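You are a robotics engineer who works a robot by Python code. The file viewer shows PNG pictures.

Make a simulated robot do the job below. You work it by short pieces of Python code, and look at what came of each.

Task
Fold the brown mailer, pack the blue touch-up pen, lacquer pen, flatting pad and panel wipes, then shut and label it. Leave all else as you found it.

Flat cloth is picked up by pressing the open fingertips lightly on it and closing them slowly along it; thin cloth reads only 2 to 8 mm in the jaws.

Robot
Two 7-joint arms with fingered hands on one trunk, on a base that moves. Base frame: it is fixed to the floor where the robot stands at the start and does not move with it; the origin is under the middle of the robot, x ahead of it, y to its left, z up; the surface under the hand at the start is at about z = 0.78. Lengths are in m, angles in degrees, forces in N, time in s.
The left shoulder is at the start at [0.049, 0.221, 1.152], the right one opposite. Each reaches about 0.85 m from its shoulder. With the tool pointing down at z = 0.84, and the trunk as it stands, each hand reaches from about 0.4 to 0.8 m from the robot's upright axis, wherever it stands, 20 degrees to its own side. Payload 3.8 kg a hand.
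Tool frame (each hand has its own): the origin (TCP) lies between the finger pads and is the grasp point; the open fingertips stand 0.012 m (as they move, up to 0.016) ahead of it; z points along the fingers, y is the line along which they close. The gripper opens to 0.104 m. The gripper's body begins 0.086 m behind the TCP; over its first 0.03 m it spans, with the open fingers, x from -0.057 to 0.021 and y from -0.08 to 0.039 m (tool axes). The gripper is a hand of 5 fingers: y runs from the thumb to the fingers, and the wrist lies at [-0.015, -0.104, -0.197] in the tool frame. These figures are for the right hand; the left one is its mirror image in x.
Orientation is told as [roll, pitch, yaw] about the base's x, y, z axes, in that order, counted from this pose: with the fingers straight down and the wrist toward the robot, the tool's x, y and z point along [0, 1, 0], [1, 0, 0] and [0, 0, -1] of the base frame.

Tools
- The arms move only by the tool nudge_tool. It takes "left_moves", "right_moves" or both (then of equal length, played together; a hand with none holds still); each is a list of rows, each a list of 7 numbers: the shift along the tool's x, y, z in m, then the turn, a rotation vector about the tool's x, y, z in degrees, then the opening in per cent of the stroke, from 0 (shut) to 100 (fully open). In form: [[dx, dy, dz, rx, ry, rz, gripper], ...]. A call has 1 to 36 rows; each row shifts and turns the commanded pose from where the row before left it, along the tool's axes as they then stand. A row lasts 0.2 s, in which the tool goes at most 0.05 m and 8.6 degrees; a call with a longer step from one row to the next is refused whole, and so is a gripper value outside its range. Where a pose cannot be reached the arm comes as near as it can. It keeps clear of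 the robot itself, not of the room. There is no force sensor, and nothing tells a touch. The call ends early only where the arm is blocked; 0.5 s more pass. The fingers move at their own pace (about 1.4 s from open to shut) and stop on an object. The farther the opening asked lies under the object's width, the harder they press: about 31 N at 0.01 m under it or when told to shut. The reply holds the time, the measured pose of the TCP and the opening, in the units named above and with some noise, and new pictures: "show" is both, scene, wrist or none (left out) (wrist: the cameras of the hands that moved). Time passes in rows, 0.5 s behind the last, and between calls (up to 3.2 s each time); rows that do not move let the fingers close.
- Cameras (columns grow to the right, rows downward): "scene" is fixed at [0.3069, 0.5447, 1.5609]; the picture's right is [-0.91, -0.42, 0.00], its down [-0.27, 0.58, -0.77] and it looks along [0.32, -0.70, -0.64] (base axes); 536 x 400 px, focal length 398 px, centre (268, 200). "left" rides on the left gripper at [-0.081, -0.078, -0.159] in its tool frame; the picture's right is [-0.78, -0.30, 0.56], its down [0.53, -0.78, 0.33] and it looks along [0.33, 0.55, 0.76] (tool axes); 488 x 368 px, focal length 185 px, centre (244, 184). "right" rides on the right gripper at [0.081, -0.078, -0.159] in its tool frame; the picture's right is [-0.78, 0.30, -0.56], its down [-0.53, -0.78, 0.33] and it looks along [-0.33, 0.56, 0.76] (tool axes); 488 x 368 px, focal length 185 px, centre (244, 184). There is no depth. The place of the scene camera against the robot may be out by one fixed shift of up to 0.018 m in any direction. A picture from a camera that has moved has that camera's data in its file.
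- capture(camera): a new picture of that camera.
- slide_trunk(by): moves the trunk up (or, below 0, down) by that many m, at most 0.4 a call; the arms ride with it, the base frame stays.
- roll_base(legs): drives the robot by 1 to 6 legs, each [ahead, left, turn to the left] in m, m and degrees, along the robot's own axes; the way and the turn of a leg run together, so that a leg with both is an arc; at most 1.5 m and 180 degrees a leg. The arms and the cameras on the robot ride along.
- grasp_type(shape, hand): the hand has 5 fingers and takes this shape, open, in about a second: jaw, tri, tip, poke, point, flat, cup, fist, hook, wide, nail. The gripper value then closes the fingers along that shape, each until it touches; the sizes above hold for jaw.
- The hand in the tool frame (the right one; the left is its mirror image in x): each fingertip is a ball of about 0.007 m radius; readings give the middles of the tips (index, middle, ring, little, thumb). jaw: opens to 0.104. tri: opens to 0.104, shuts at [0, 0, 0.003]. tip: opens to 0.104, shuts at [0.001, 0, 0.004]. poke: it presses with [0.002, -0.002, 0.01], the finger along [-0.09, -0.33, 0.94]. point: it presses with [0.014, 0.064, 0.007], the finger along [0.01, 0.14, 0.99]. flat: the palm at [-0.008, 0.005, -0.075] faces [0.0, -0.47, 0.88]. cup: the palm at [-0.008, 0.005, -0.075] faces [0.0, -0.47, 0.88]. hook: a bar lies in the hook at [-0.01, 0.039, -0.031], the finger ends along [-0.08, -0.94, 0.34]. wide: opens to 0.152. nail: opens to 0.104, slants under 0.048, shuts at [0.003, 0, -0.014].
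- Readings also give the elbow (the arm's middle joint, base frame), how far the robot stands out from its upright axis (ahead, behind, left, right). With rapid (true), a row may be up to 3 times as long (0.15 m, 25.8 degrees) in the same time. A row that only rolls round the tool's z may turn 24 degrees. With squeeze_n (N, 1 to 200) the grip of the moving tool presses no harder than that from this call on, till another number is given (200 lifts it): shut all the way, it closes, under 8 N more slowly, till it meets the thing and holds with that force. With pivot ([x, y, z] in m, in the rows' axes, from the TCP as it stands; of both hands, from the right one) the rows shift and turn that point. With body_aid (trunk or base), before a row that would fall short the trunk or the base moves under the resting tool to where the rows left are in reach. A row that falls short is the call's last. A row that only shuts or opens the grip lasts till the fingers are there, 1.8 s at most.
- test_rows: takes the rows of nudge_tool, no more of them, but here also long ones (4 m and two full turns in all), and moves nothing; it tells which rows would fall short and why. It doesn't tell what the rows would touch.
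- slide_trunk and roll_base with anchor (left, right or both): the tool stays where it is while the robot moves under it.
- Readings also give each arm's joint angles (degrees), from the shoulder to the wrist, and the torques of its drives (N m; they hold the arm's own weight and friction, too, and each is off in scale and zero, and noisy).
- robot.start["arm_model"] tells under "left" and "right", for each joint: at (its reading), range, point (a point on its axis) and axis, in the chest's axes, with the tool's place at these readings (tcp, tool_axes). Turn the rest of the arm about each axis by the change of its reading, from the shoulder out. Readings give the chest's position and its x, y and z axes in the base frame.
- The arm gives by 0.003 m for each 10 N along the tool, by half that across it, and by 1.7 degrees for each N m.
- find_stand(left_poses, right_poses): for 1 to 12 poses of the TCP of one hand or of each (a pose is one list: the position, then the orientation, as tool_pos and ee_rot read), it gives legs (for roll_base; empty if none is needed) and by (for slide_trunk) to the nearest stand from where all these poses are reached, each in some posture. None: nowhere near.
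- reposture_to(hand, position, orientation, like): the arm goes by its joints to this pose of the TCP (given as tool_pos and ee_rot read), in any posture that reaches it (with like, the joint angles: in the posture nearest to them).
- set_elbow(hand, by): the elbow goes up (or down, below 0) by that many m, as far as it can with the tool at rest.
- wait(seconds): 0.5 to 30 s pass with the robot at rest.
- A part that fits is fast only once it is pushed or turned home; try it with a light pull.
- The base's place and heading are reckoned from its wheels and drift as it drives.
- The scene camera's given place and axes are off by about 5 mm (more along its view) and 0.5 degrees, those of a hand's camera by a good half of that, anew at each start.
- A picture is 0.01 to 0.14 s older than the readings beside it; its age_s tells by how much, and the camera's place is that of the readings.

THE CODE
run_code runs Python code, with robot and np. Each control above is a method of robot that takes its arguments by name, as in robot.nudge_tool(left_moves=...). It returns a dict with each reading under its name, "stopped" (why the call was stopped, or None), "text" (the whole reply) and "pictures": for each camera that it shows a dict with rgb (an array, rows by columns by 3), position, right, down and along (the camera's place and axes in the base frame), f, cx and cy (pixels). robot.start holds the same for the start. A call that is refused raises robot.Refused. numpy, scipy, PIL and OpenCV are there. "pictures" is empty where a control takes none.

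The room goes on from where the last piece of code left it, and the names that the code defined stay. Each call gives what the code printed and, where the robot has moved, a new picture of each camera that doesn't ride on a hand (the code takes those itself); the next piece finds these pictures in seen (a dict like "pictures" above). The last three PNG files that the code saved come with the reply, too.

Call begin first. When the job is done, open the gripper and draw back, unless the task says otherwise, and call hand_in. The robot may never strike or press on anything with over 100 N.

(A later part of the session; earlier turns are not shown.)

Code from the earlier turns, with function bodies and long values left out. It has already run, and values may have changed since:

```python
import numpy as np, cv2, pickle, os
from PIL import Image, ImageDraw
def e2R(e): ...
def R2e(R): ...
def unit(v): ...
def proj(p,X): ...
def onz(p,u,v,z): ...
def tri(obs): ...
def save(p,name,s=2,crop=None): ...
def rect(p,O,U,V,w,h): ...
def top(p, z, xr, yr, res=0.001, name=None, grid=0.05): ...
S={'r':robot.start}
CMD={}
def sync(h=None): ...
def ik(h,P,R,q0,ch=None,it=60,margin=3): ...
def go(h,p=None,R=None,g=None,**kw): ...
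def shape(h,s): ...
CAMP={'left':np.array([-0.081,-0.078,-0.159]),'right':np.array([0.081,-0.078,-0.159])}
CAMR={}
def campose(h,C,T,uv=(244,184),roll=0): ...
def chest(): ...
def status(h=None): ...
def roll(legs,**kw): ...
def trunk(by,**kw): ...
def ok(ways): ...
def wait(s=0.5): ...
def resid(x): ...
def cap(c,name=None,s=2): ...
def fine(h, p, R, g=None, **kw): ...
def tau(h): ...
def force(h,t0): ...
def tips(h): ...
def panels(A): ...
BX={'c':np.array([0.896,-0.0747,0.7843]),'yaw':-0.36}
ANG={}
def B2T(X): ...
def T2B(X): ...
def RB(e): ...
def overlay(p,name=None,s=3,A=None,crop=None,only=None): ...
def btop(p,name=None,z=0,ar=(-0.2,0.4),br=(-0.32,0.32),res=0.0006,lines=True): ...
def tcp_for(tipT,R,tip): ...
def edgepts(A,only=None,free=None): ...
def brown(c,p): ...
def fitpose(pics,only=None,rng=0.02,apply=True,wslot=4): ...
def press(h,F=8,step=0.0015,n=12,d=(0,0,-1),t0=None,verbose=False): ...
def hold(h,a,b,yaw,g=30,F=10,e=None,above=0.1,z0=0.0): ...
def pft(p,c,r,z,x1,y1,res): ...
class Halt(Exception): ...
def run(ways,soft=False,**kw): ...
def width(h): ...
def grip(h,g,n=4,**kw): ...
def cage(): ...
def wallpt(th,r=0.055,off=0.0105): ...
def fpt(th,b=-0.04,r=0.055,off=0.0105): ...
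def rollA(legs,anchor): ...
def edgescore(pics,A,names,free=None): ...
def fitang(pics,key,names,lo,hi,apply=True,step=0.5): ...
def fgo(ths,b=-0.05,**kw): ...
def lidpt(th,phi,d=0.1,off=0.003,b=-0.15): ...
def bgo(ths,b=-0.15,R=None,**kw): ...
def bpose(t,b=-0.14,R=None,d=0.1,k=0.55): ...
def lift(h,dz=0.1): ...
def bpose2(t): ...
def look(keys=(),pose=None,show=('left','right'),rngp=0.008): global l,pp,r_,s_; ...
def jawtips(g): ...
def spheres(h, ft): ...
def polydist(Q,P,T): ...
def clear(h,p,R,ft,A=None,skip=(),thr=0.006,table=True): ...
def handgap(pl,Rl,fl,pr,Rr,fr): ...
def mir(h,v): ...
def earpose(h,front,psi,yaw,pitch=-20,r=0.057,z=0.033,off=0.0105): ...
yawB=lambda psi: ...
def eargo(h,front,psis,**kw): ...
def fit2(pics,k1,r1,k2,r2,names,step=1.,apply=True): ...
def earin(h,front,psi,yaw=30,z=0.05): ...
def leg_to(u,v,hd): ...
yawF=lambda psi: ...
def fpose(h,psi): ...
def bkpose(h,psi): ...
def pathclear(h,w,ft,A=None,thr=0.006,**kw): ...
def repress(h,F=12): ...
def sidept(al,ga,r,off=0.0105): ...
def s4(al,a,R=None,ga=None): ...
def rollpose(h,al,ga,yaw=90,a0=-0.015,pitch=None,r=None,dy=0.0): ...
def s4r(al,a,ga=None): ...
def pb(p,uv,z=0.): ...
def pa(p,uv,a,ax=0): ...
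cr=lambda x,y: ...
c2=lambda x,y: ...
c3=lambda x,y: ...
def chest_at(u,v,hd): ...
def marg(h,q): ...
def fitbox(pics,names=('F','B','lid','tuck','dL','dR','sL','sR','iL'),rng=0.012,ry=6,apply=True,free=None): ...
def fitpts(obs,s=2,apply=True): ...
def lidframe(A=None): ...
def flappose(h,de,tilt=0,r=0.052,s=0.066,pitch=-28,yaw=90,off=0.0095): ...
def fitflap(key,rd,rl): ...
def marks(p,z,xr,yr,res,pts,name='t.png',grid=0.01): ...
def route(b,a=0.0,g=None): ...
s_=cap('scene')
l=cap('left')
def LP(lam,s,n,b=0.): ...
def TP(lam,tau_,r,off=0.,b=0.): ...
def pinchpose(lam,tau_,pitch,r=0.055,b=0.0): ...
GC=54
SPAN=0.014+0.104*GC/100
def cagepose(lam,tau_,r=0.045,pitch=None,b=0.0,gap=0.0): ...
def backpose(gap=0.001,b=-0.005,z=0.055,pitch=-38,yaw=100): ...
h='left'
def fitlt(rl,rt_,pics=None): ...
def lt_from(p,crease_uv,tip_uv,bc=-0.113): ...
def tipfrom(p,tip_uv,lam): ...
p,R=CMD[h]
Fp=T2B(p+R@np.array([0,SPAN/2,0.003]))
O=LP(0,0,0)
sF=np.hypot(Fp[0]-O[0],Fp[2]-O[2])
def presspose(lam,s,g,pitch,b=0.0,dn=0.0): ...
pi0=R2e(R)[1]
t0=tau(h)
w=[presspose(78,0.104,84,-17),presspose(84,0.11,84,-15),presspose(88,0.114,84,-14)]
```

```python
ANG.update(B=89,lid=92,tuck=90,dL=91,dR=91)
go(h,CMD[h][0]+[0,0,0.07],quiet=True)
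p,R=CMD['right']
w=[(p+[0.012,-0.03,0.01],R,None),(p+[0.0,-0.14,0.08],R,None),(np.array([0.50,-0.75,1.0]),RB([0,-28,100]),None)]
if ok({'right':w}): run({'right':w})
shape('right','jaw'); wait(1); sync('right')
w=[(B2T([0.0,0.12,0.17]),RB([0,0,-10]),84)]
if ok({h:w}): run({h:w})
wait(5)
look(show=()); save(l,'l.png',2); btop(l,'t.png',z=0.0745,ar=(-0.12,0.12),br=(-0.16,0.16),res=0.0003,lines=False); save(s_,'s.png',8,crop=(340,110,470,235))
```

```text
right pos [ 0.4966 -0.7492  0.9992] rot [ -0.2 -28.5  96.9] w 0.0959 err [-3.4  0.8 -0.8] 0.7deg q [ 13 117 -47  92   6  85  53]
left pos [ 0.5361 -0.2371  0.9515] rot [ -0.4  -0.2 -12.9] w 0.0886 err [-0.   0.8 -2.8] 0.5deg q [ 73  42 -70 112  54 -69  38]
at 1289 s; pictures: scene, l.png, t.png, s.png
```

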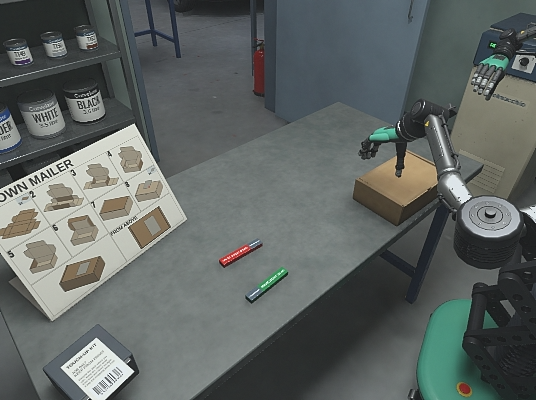

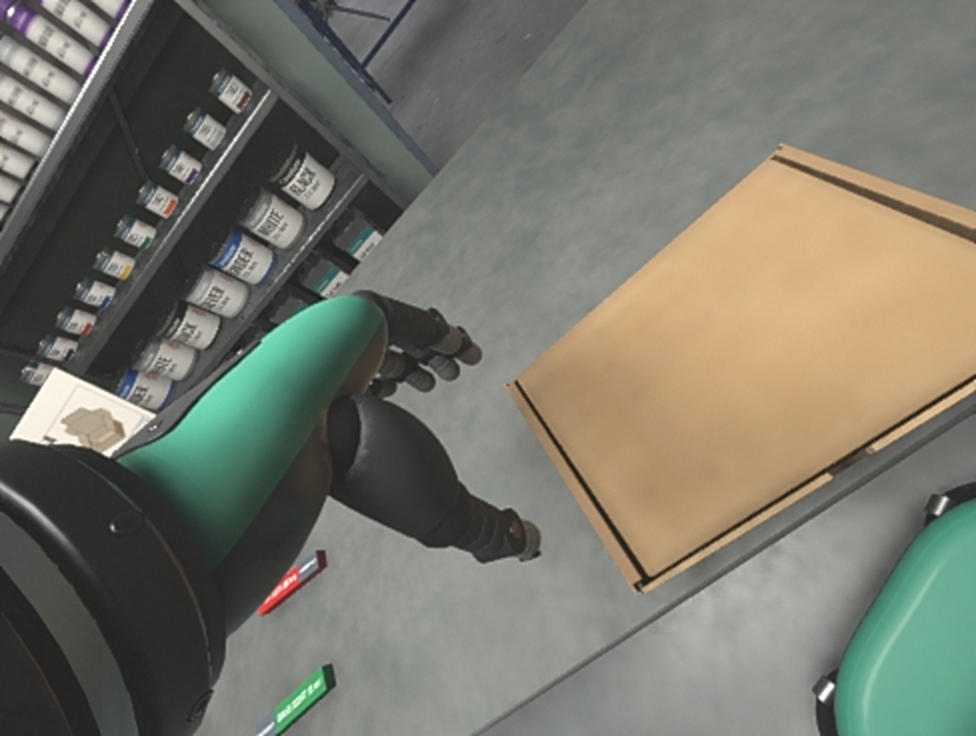

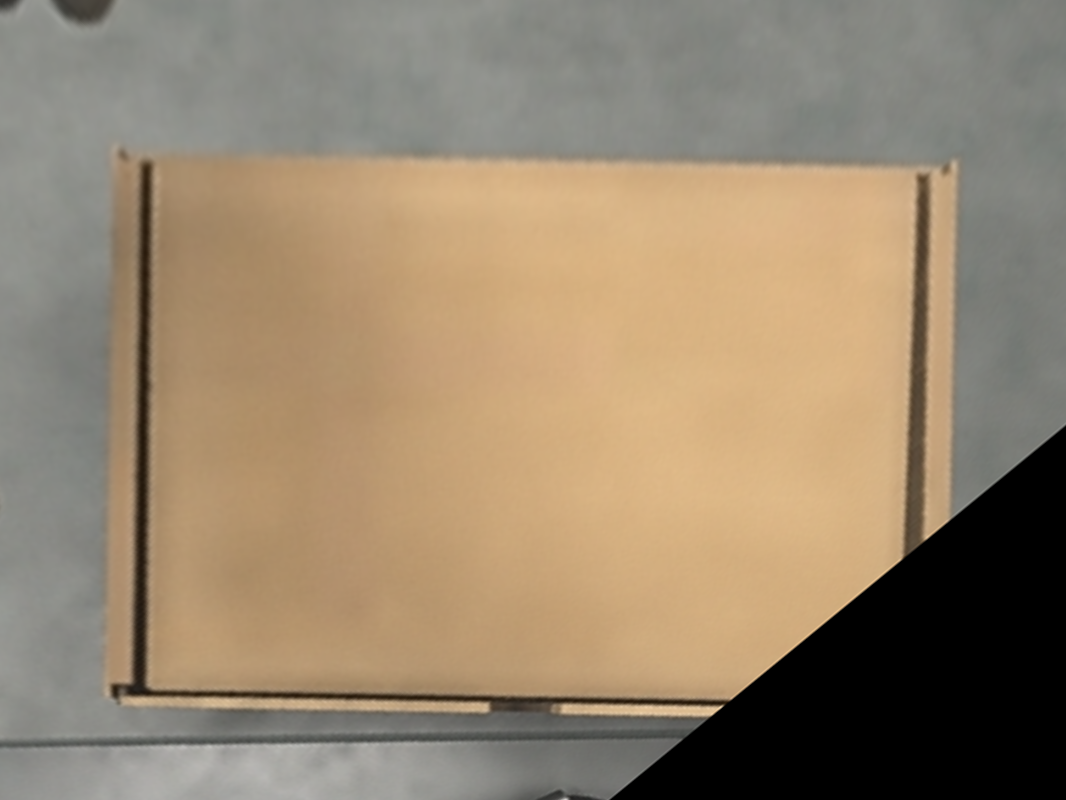

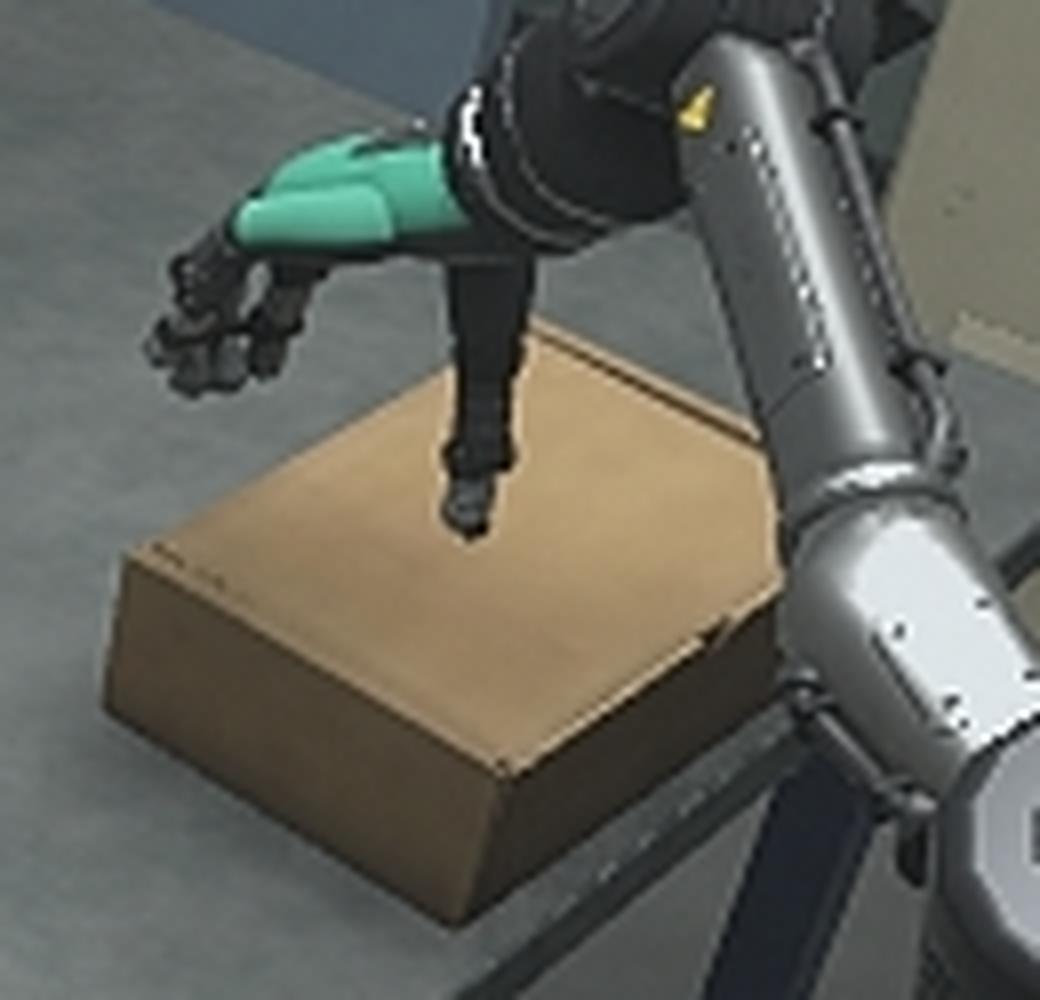

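```python
BX['c']=B2T([-0.0096,0.002,0]); BX['yaw']-=0.85; print(BX)
go(h,CMD[h][0]+[0,0,0.05],quiet=True)
roll(leg_to(0.02,0.12,0)); status()
p,R=campose('left',[0.60,0.33,1.02],[0.88,0.36,0.87],uv=(300,130),roll=0)
print(p,R2e(R))
s_=cap('scene','s.png',2); l=cap('left','l.png')
```

```text
{'c': array([ 0.5208, -0.3552,  0.7843]), 'yaw': np.float64(-3.6637085867589945)}
base [ 0.0217  0.114  -0.2   ] stopped None
left pos [0.5236 0.1609 1.0013] rot [ -0.2  -0.1 -30.5] w 0.0886 err [0. 0. 0.] 0.0deg q [ 79  42 -68 113  60 -74  38]
right pos [ 0.3318 -0.3152  0.9996] rot [  0.1 -28.3  79.5] w 0.1008 err [0. 0. 0.] 0.0deg q [ 13 117 -47  92   6  85  53]
[0.7005 0.3926 0.872 ] [-29.7341 -13.5735  35.2208]
at 1295 s; pictures: scene, s.png, l.png
```

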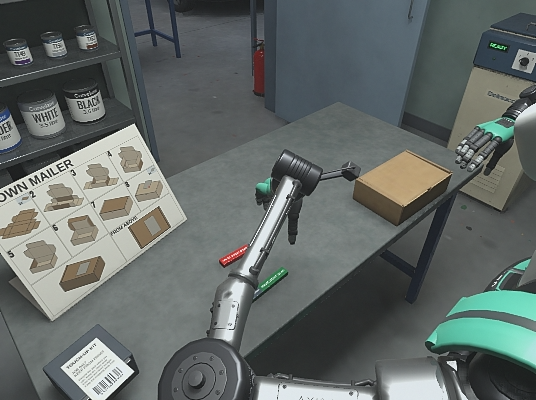

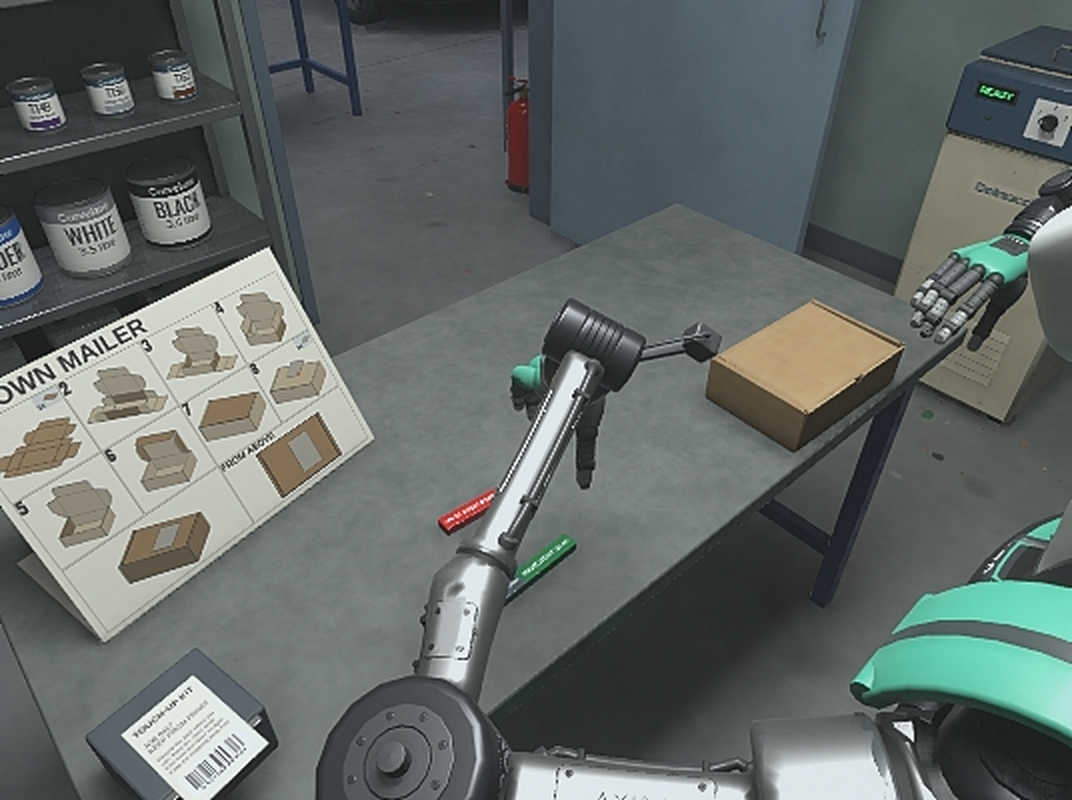

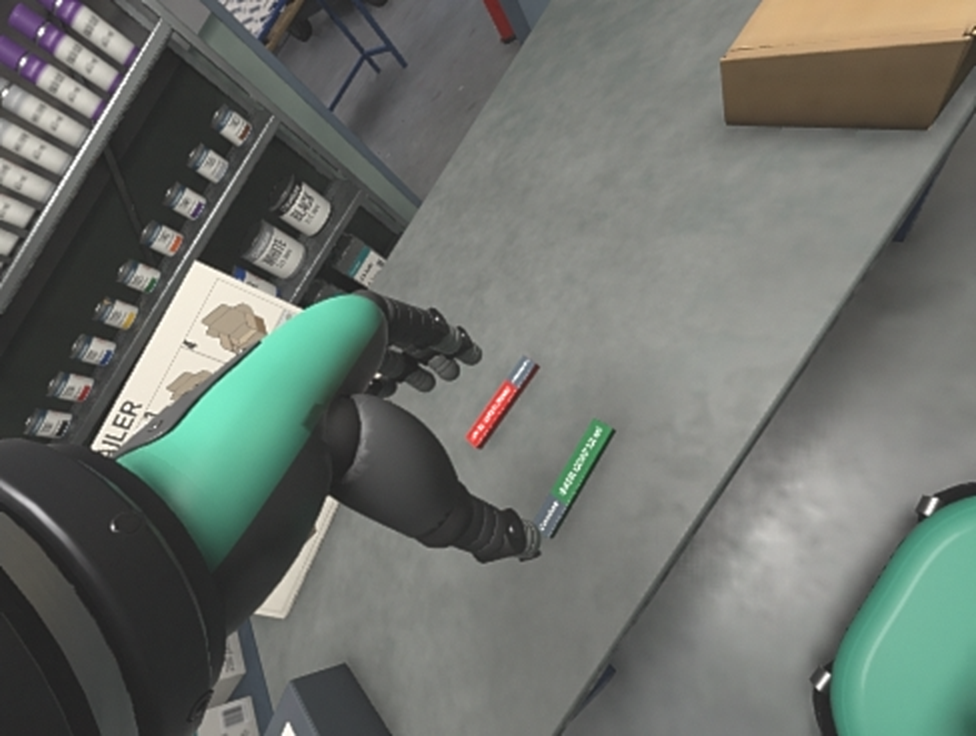

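```python
for uv in [(187,216),(53,320),(136,124)]: print(onz(s_,*uv,0.782 if uv[1]>200 else 1.05))
for P,e in [([0.68,0.40,0.90],[0,-35,35]),([0.68,0.42,0.90],[0,-30,20]),([0.68,0.38,0.90],[-10,-25,35])]:
    R=e2R(e); C=np.array(P)+R@CAMP['left']; A=R@CAMR['left']
    pc={'position':C,'right':A[:,0],'down':A[:,1],'along':A[:,2],'f':185,'cx':244,'cy':184}
    print(np.round(C,2),np.round(proj(pc,[[0.885,0.32,0.83],[0.93,0.28,0.9],[0.85,0.53,0.82]])),ok({h:[(np.array(P),R,15)]}))
```

```text
[0.8784 0.2003 0.782 ]
[0.7825 0.6169 0.782 ]
[0.9944 0.2411 1.05  ]
[0.6  0.25 0.98] [[384. 133.]
 [403.  55.]
 [271. 184.]] True
[0.57 0.3  0.99] [[353. 128.]
 [359.  64.]
 [253. 189.]] True
[0.59 0.26 1.01] [[345. 143.]
 [368.  79.]
 [242. 176.]] True
at 1295 s; pictures: scene
```

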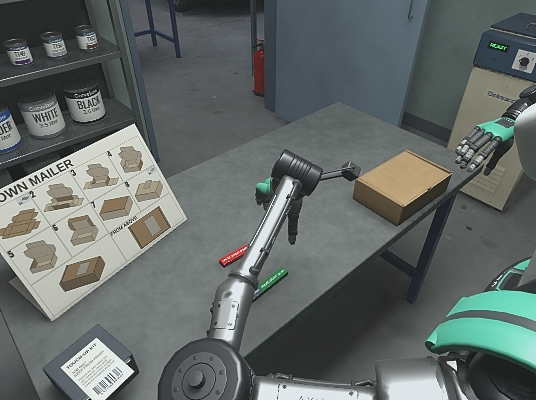

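```python
w=[(np.array([0.60,0.30,0.95]),e2R([0,-15,10]),15),(np.array([0.70,0.40,0.89]),e2R([0,-35,35]),15)]
if ok({h:w}): run({h:w})
wait(0.5); l=cap('left','l.png')
B0=np.array([0.8784+0.012,0.2003-0.008,0.782]); B1=np.array([0.7825+0.012,0.6169-0.008,0.782]); B2=np.array([0.9944+0.012,0.2411-0.008,1.05])
ex=unit(B0-B1); up=B2-B0; up=unit(up-ex*(up@ex)); res=0.0003
im=rect(l,B1+ex*0.0+up*0.2,ex*res,-up*res,1500,720); Image.fromarray(im).save('b.png')
```

```text
left pos [0.6992 0.3987 0.8904] rot [  0.3 -35.   34.9] w 0.0151 err [-0.8 -1.3  0.4] 0.3deg q [ 63  38 -75  83  -8 -76  95]
at 1299 s; pictures: scene, l.png, b.png
```

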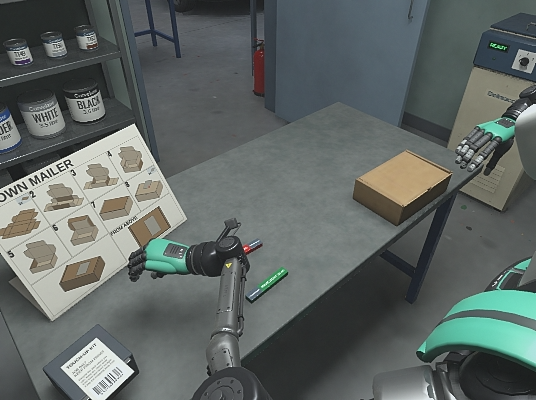

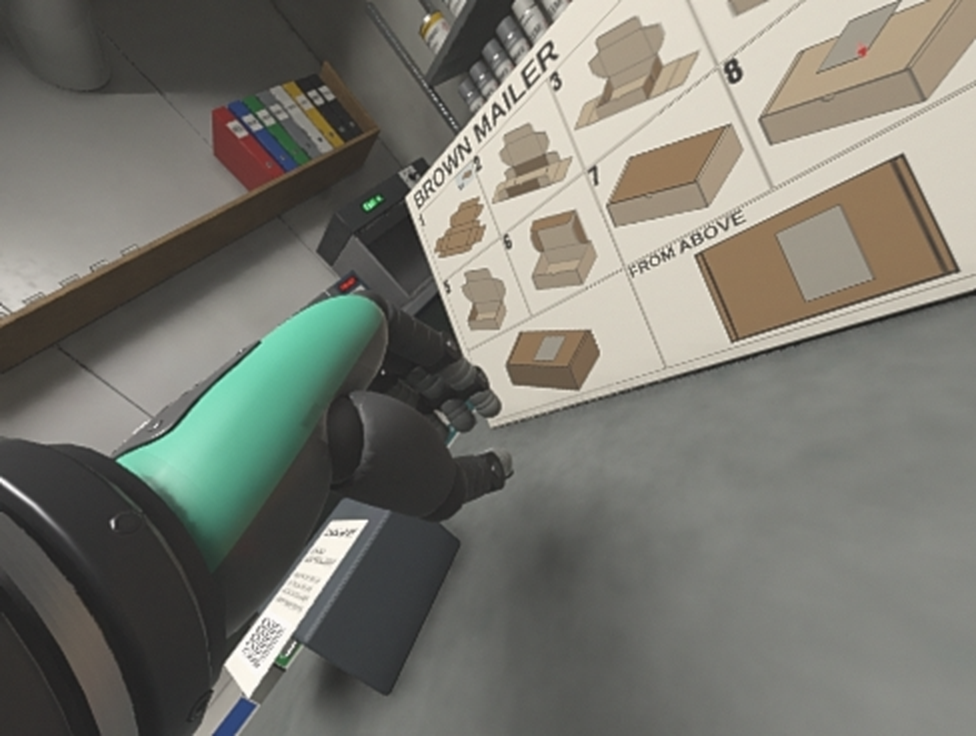

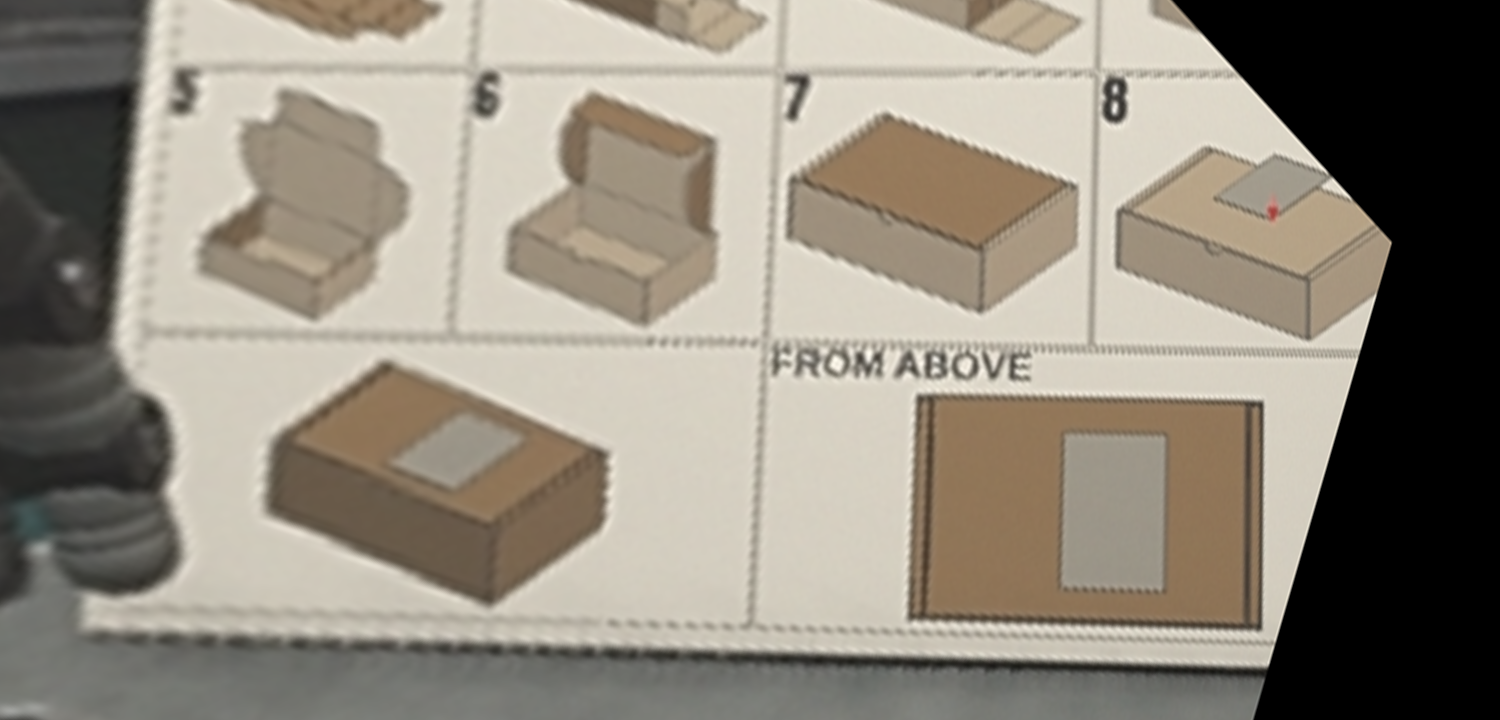

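```python
w=[(np.array([0.60,0.36,0.97]),e2R([0,-10,15]),15)]
if ok({h:w}): run({h:w})
w=[(np.array([0.30,-0.25,1.03]),None,None)]
if ok({'right':w}): run({'right':w},quiet=True)
roll(leg_to(-0.03,0.30,8)); status()
w=[(np.array([0.55,0.665,0.94]),e2R([0,0,10]),15)]
if ok({h:w}): fine(h,*w[0])
l=cap('left','l.png'); la=l; top(l,0.861,(0.44,0.72),(0.48,0.72),0.0003,'t.png',grid=0.02)
```

```text
left pos [0.601  0.359  0.9695] rot [ -0.1 -10.2  15.1] w 0.0151 err [ 1.  -1.  -0.5] 0.2deg q [ 70  58 -66 111  35 -77  68]
base [-0.0257  0.2967  7.6   ] stopped None
left pos [0.5126 0.6156 0.9705] rot [  0.2 -10.2  23. ] w 0.0151 err [0. 0. 0.] 0.0deg q [ 70  57 -66 111  35 -77  68]
right pos [ 0.2981 -0.0317  1.0271] rot [  0.1 -28.2  87.4] w 0.1008 err [0. 0. 0.] 0.0deg q [ 21 130 -54 111  10  78  52]
left at [0.5472 0.6654 0.9393] [0.4 0.  9.9] err [-2.8  0.4 -0.7] q [ 72  54 -64  90  54 -65  37]
at 1307 s; pictures: scene, l.png, t.png
```

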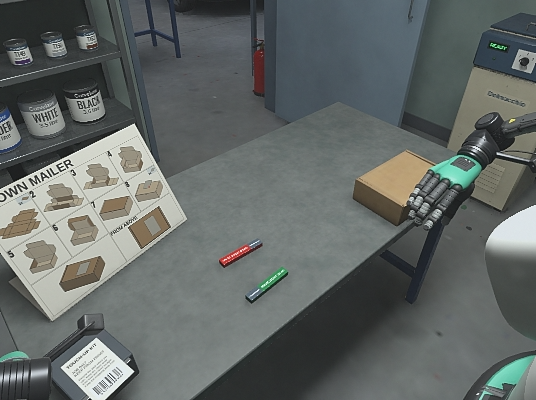

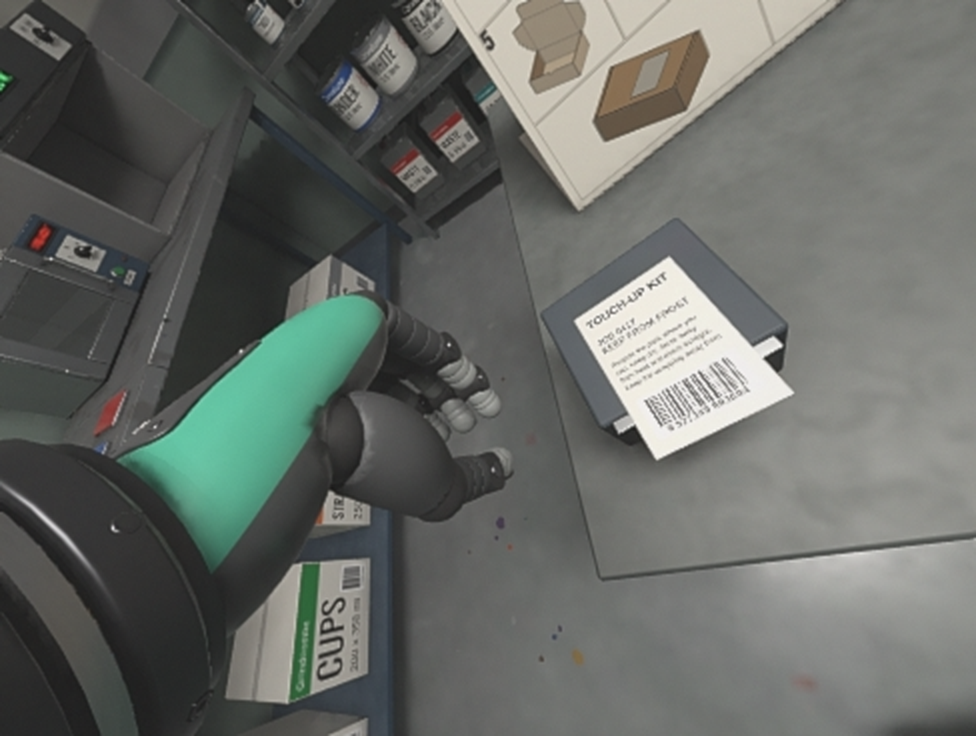

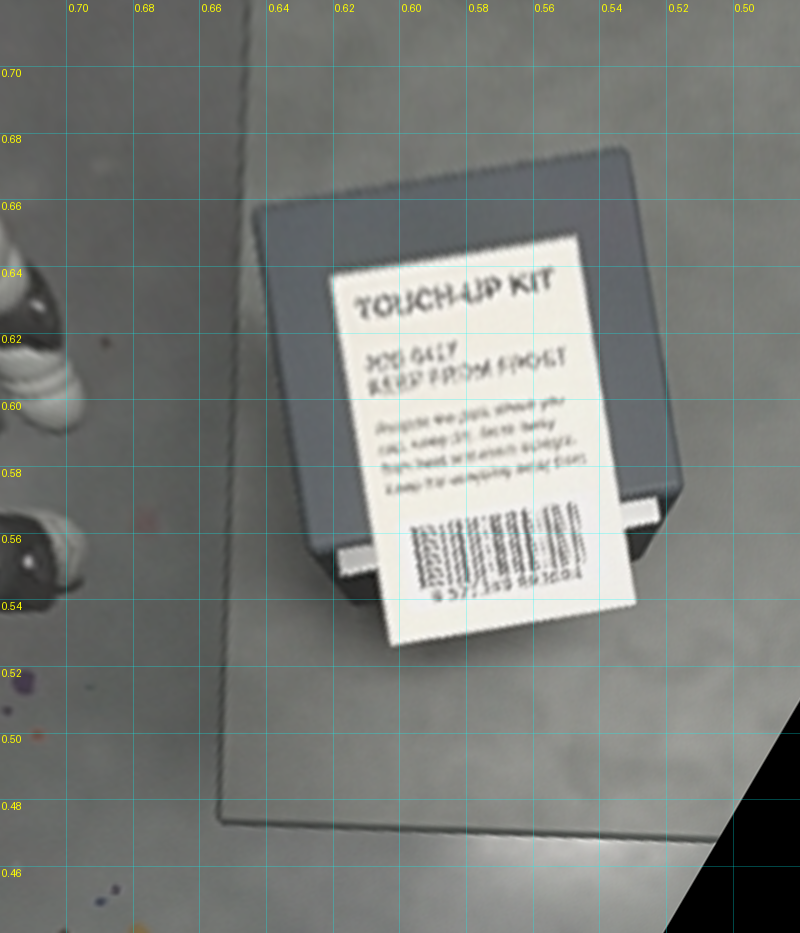

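```python
trunk(-0.08,anchor='left'); 
w=[(np.array([0.47,0.64,0.93]),e2R([0,-25,10]),15)]
if ok({h:w}): fine(h,*w[0])
l=cap('left'); lb=l; save(l,'l.png',4,crop=(200,60,460,260)); save(la,'a.png',4,crop=(230,80,430,260))
R=e2R([0,-86,9.3]); q=np.array(S['r']['left_joint angles'])
for P,pi in [([0.45,0.57,0.90],-55),([0.46,0.555,0.865],-86),([0.54,0.568,0.861],-86),([0.54,0.568,0.92],-86)]:
    q,e=ik(h,np.array(P),e2R([0,pi,9.3]),q); print(np.round(q),round(e*1000))
print(chest()[0],S['r']['left_elbow'])
```

```text
chest [0.0001 0.3017 1.1069] [ 0.9717  0.1309 -0.1971] [-0.179, 0.277] stopped None
left at [0.4712 0.6409 0.9313] [ -0.  -25.    9.7] err [1.2 0.9 1.3] q [ 65  83 -59 133  27 -56  70]
[ 46.  74. -72. 138. -44. -69. 104.] 0
[ 39.  55. -79. 109. -90. -84. 125.] 0
[ 46.  47. -76.  95. -87. -76. 131.] 0
[ 48.  53. -73. 105. -82. -73. 125.] 0
[0.0004 0.3018 1.1068] [0.3367, 0.7475, 1.0753]
at 1312 s; pictures: scene, l.png, a.png
```

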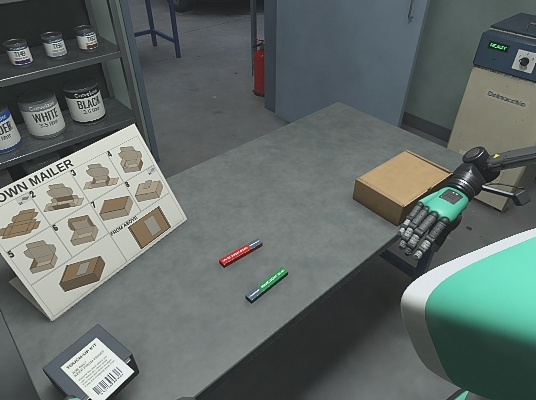

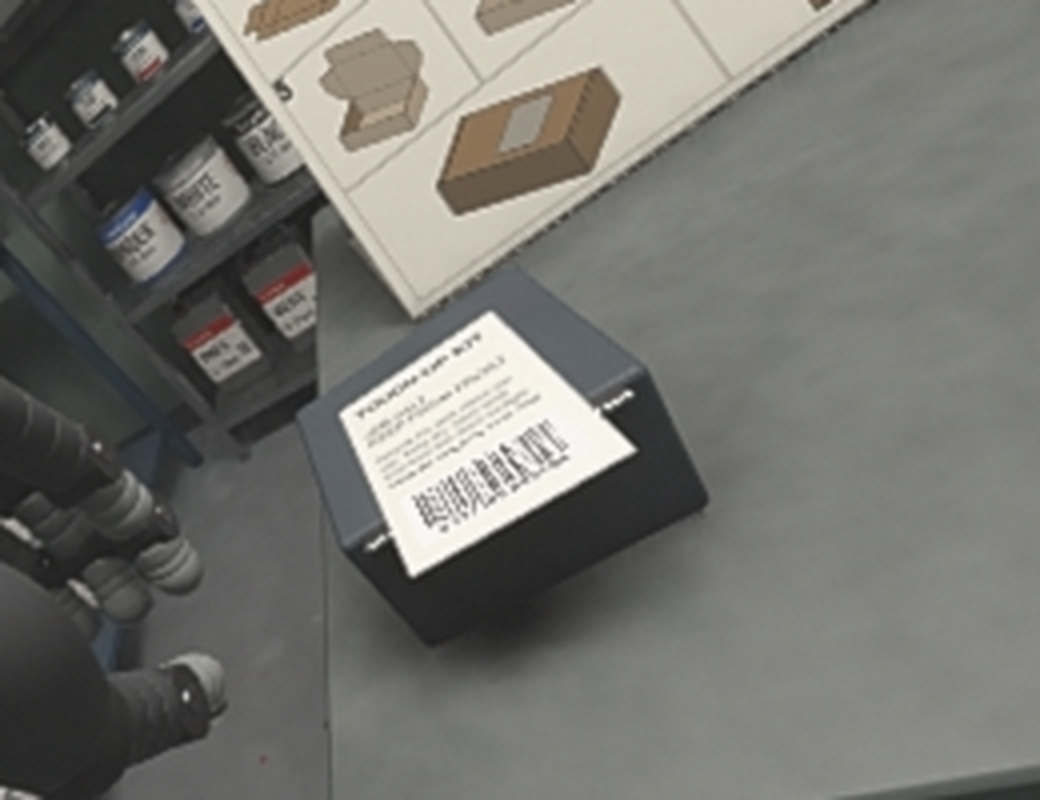

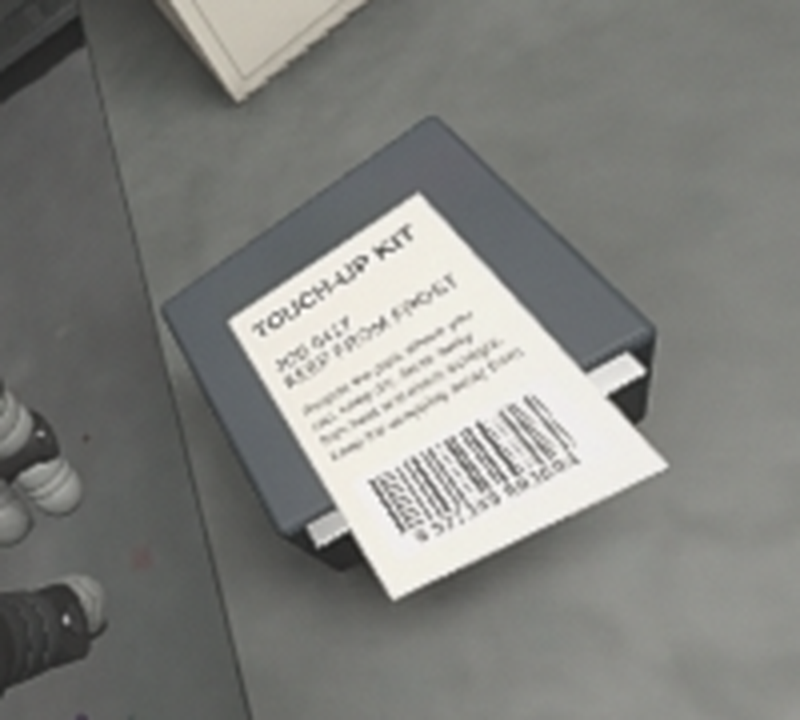

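```python
A_=lambda x,y:(230+x/4,80+y/4); B_=lambda x,y:(200+x/4,60+y/4)
cs={}
for nm,a,b in [('nearL',(394,601),(412,578)),('nearR',(669,465),(637,450)),('farR',(419,192),(491,311)),('farL',(227,320),(339,411)),('barL',(318,548),(370,552)),('barR',(646,371),(633,397)),('blkL',(283,535),(347,548)),('blkR',(655,330),(648,370))]:
    X,e=tri([(la,*A_(*a)),(lb,*B_(*b))]); cs[nm]=X; print(nm,np.round(X,4),np.round(e,1).tolist())
NM=(cs['nearL']+cs['nearR'])/2; FM=(cs['farL']+cs['farR'])/2; e1=unit(FM-NM); LY=np.degrees(np.arctan2(e1[1],e1[0]))
print(NM,FM,np.linalg.norm(FM-NM),np.linalg.norm(cs['nearL']-cs['nearR']),LY,[(k,round((cs[k]-NM)@e1*1000,1)) for k in cs])
shape(h,'tri'); wait(1); sync(h)
R=e2R([0,-87,LY]); e0=np.array([np.cos(np.radians(LY)),np.sin(np.radians(LY)),0])
w=[(np.array([0.47,0.59,0.92]),e2R([0,-55,LY]),30),(NM-e0*0.045+[0,0,0.02],R,30),(NM-e0*0.035,R,30)]
if ok({h:w}): run({h:w},v=0.02,w=5); fine(h,*w[-1])
l=cap('left','l.png'); print(np.round(tips(h)[[0,1,4]],4))
```

```text
nearL [0.5271 0.6035 0.856 ] [[-0.1, 0.1], [0.1, -0.1]]
nearR [0.5405 0.5283 0.8557] [[-0.0, 0.0], [0.0, -0.0]]
farR [0.6525 0.5468 0.8567] [[-0.0, 0.0], [0.0, -0.0]]
farL [0.6401 0.6217 0.8576] [[0.1, -0.1], [-0.1, 0.1]]
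barL [0.5495 0.6188 0.8536] [[0.4, -0.2], [-0.3, 0.2]]
barR [0.567  0.5208 0.8528] [[-0.3, 0.2], [0.2, -0.2]]
blkL [0.5574 0.6281 0.8531] [[0.4, -0.3], [-0.3, 0.2]]
blkR [0.5777 0.5131 0.8514] [[0.0, -0.0], [-0.0, 0.0]]
[0.5338 0.5659 0.8559] [0.6463 0.5842 0.8572] 0.11399625217624117 0.07645328715728891 9.26445658489049 [('nearL', np.float64(-0.5)), ('nearR', np.float64(0.5)), ('farR', np.float64(114.1)), ('farL', np.float64(113.9)), ('barL', np.float64(24.0)), ('barR', np.float64(25.5)), ('blkL', np.float64(33.3)), ('blkR', np.float64(34.8))]
left pos [0.4983 0.5595 0.8556] rot [  0.4 -86.9   9. ] w 0.032 err [-0.9 -0.8 -0.3] 0.2deg q [ 42  51 -78 101 -89 -81 129]
left at [0.4994 0.56   0.8562] [  4.4 -87.1   4.8] err [ 0.2 -0.2  0.3] q [ 43  51 -78 101 -89 -81 129]
[[0.5061 0.5517 0.8791]
 [0.5028 0.5698 0.8785]
 [0.5005 0.5611 0.8336]]
at 1319 s; pictures: scene, l.png
```

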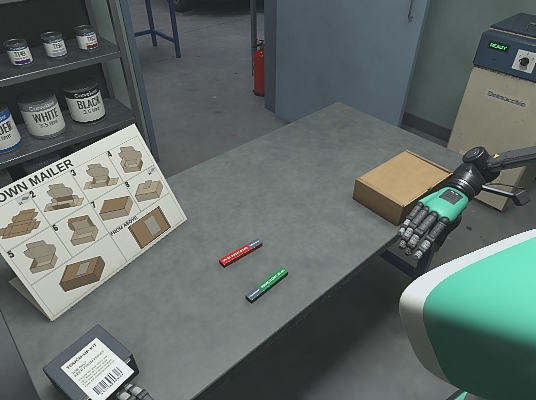

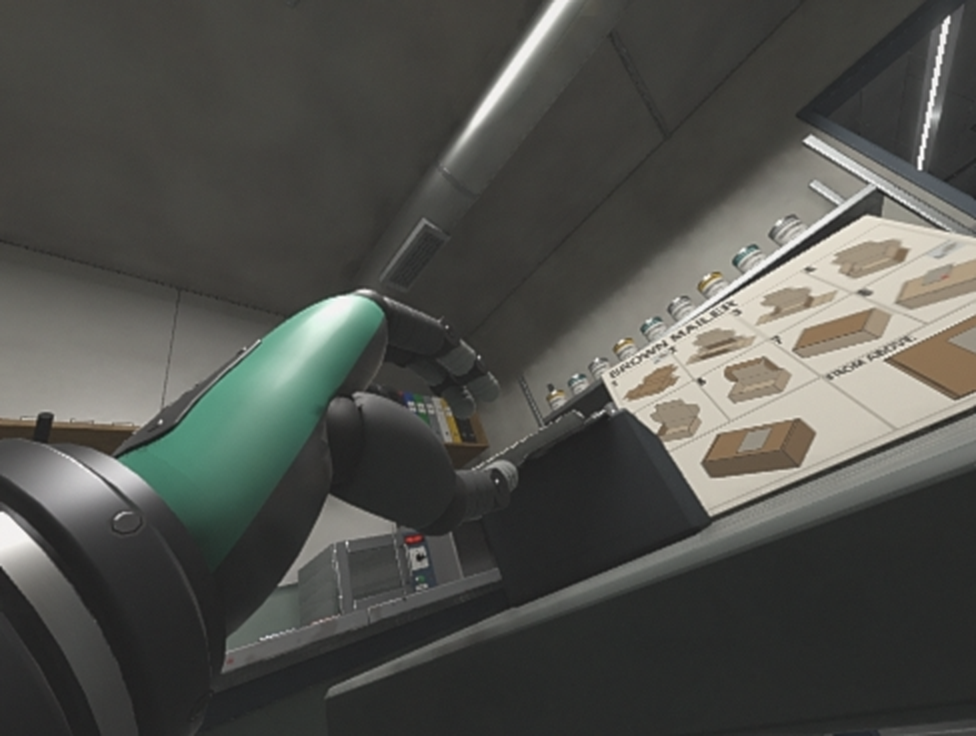

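```python
lc=l; im=save(lc,'a.png',8,crop=(220,180,330,260)); d=ImageDraw.Draw(im)
for k in ['nearL','nearR','barR']:
    u=(proj(lc,cs[k])-[220,180])*8; d.ellipse([u[0]-4,u[1]-4,u[0]+4,u[1]+4],outline=(255,0,255))
im.save('a.png')
P=NM+e0*0.0095+[0,0,0.002]
go(h,P-e0*0.012,R,30,v=0.01,quiet=True); fine(h,P,R,30); print(np.round((tips(h)[[0,1,4]]-NM)@e0*1000,1),np.round(tips(h)[[0,1,4],2],4))
save(cap('left'),'l.png',5,crop=(170,140,360,300)); save(cap('scene'),'s.png',6,crop=(30,300,200,400))
```

```text
left at [0.5429 0.568  0.8577] [ -3.4 -87.1  12.7] err [-0.3  0.6 -0.2] q [ 47  47 -78  93 -87 -78 132]
[14.6 14.2 10.6] [0.8807 0.88   0.8351]
at 1322 s; pictures: scene, a.png, l.png, s.png
```

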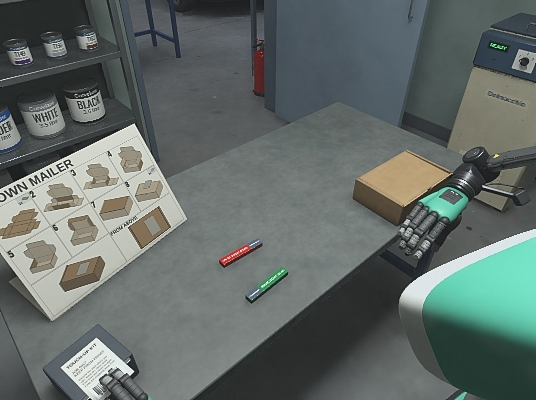

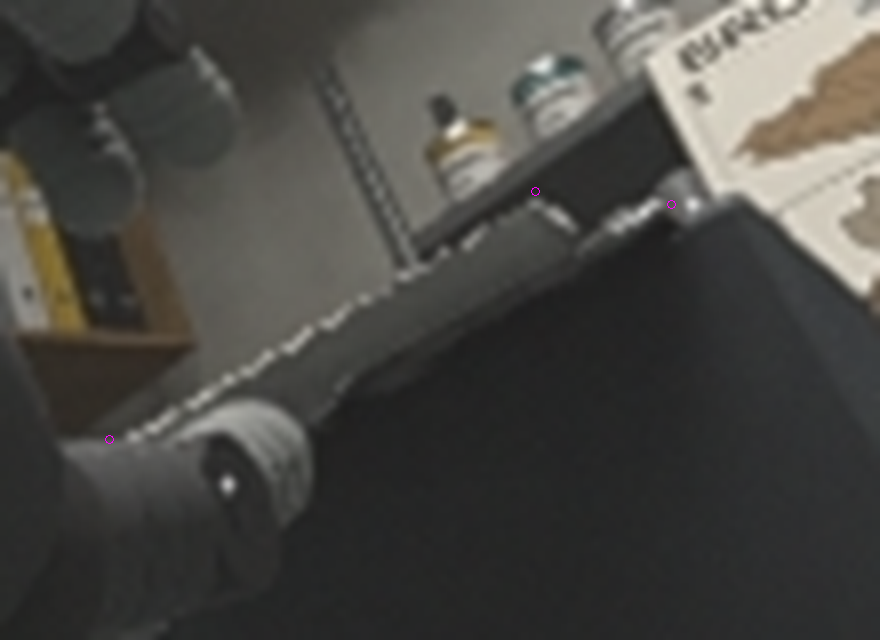

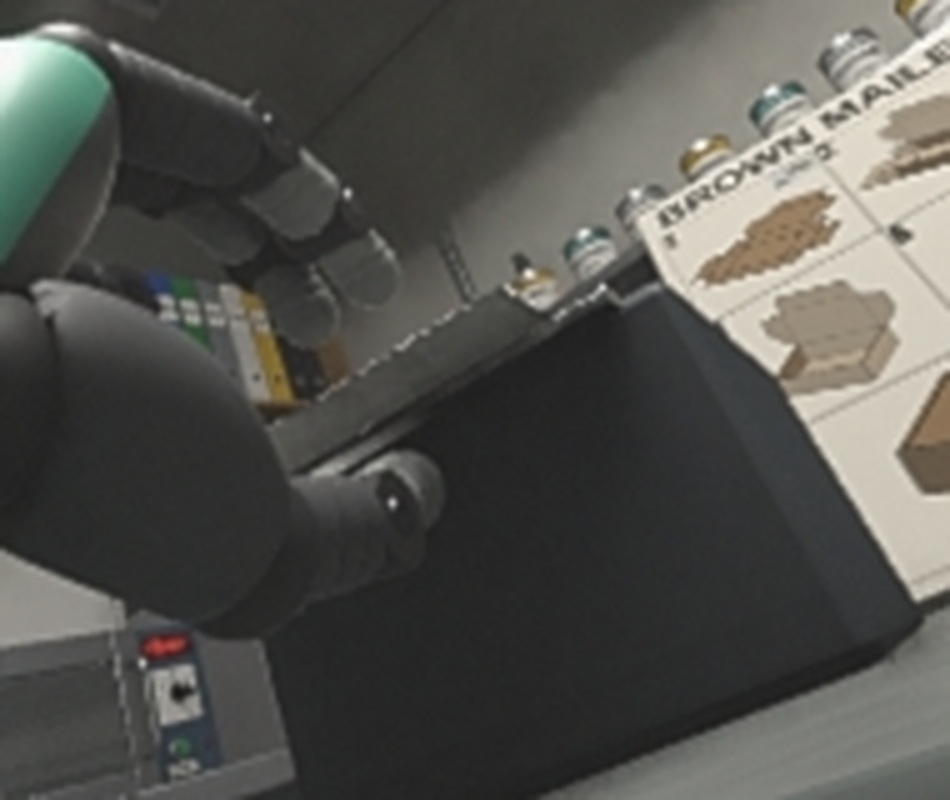

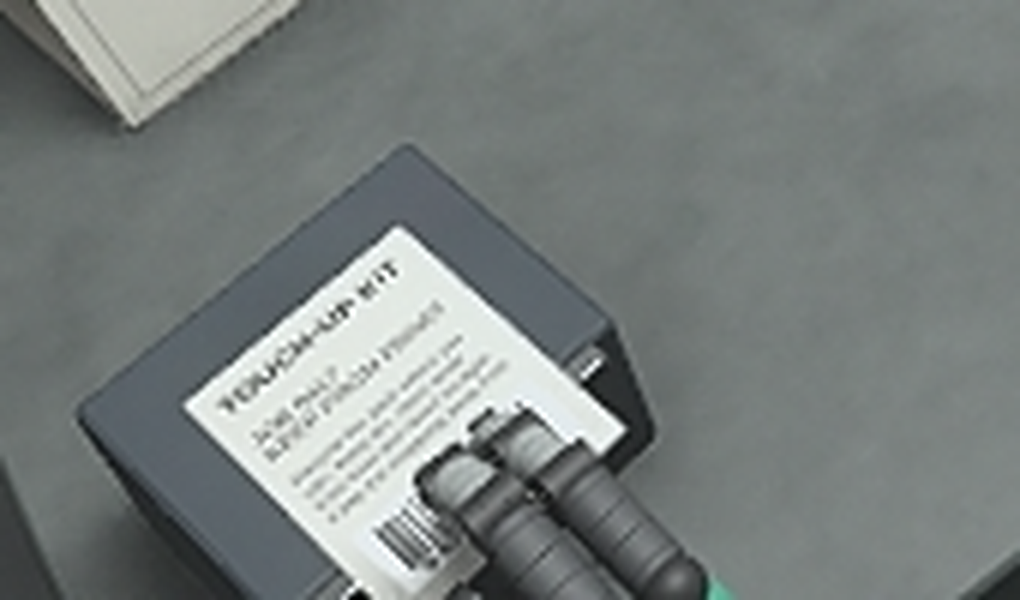

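```python
go(h,None,None,12,quiet=True,squeeze_n=10); grip(h,0)
print(np.round((tips(h)[[0,1,4]]-NM)@e0*1000,1),np.round(tips(h)[[0,1,4],2],4))
save(cap('left'),'a.png',5,crop=(170,140,360,300))
t0=tau(h)
go(h,CMD[h][0]+[0,0,0.012],v=0.002); print(force(h,t0)); print(np.round(np.array(S['r']['left_fingertips'])[[0,1,4]]*1000,1))
save(cap('left'),'l.png',5,crop=(170,140,360,300)); save(cap('scene'),'s.png',6,crop=(30,300,200,400))
```

```text
left width 0.0 [-7.8  4.8  4.   9.   5.2  3.8  0.4 -6.2  3.1]
[14.4 14.1 12.9] [0.8622 0.8626 0.8513]
left pos [0.5439 0.5681 0.8688] rot [ -3.1 -87.   12.8] w 0.0 err [ 1.   0.1 -0.9] 0.4deg q [ 47  47 -77  95 -86 -77 130]
[ 1.577  -0.4596  0.545 ]
[[-7.8  4.8  4. ]
 [ 9.   5.2  3.8]
 [ 0.4 -6.2  3.1]]
at 1327 s; pictures: scene, a.png, l.png, s.png
```

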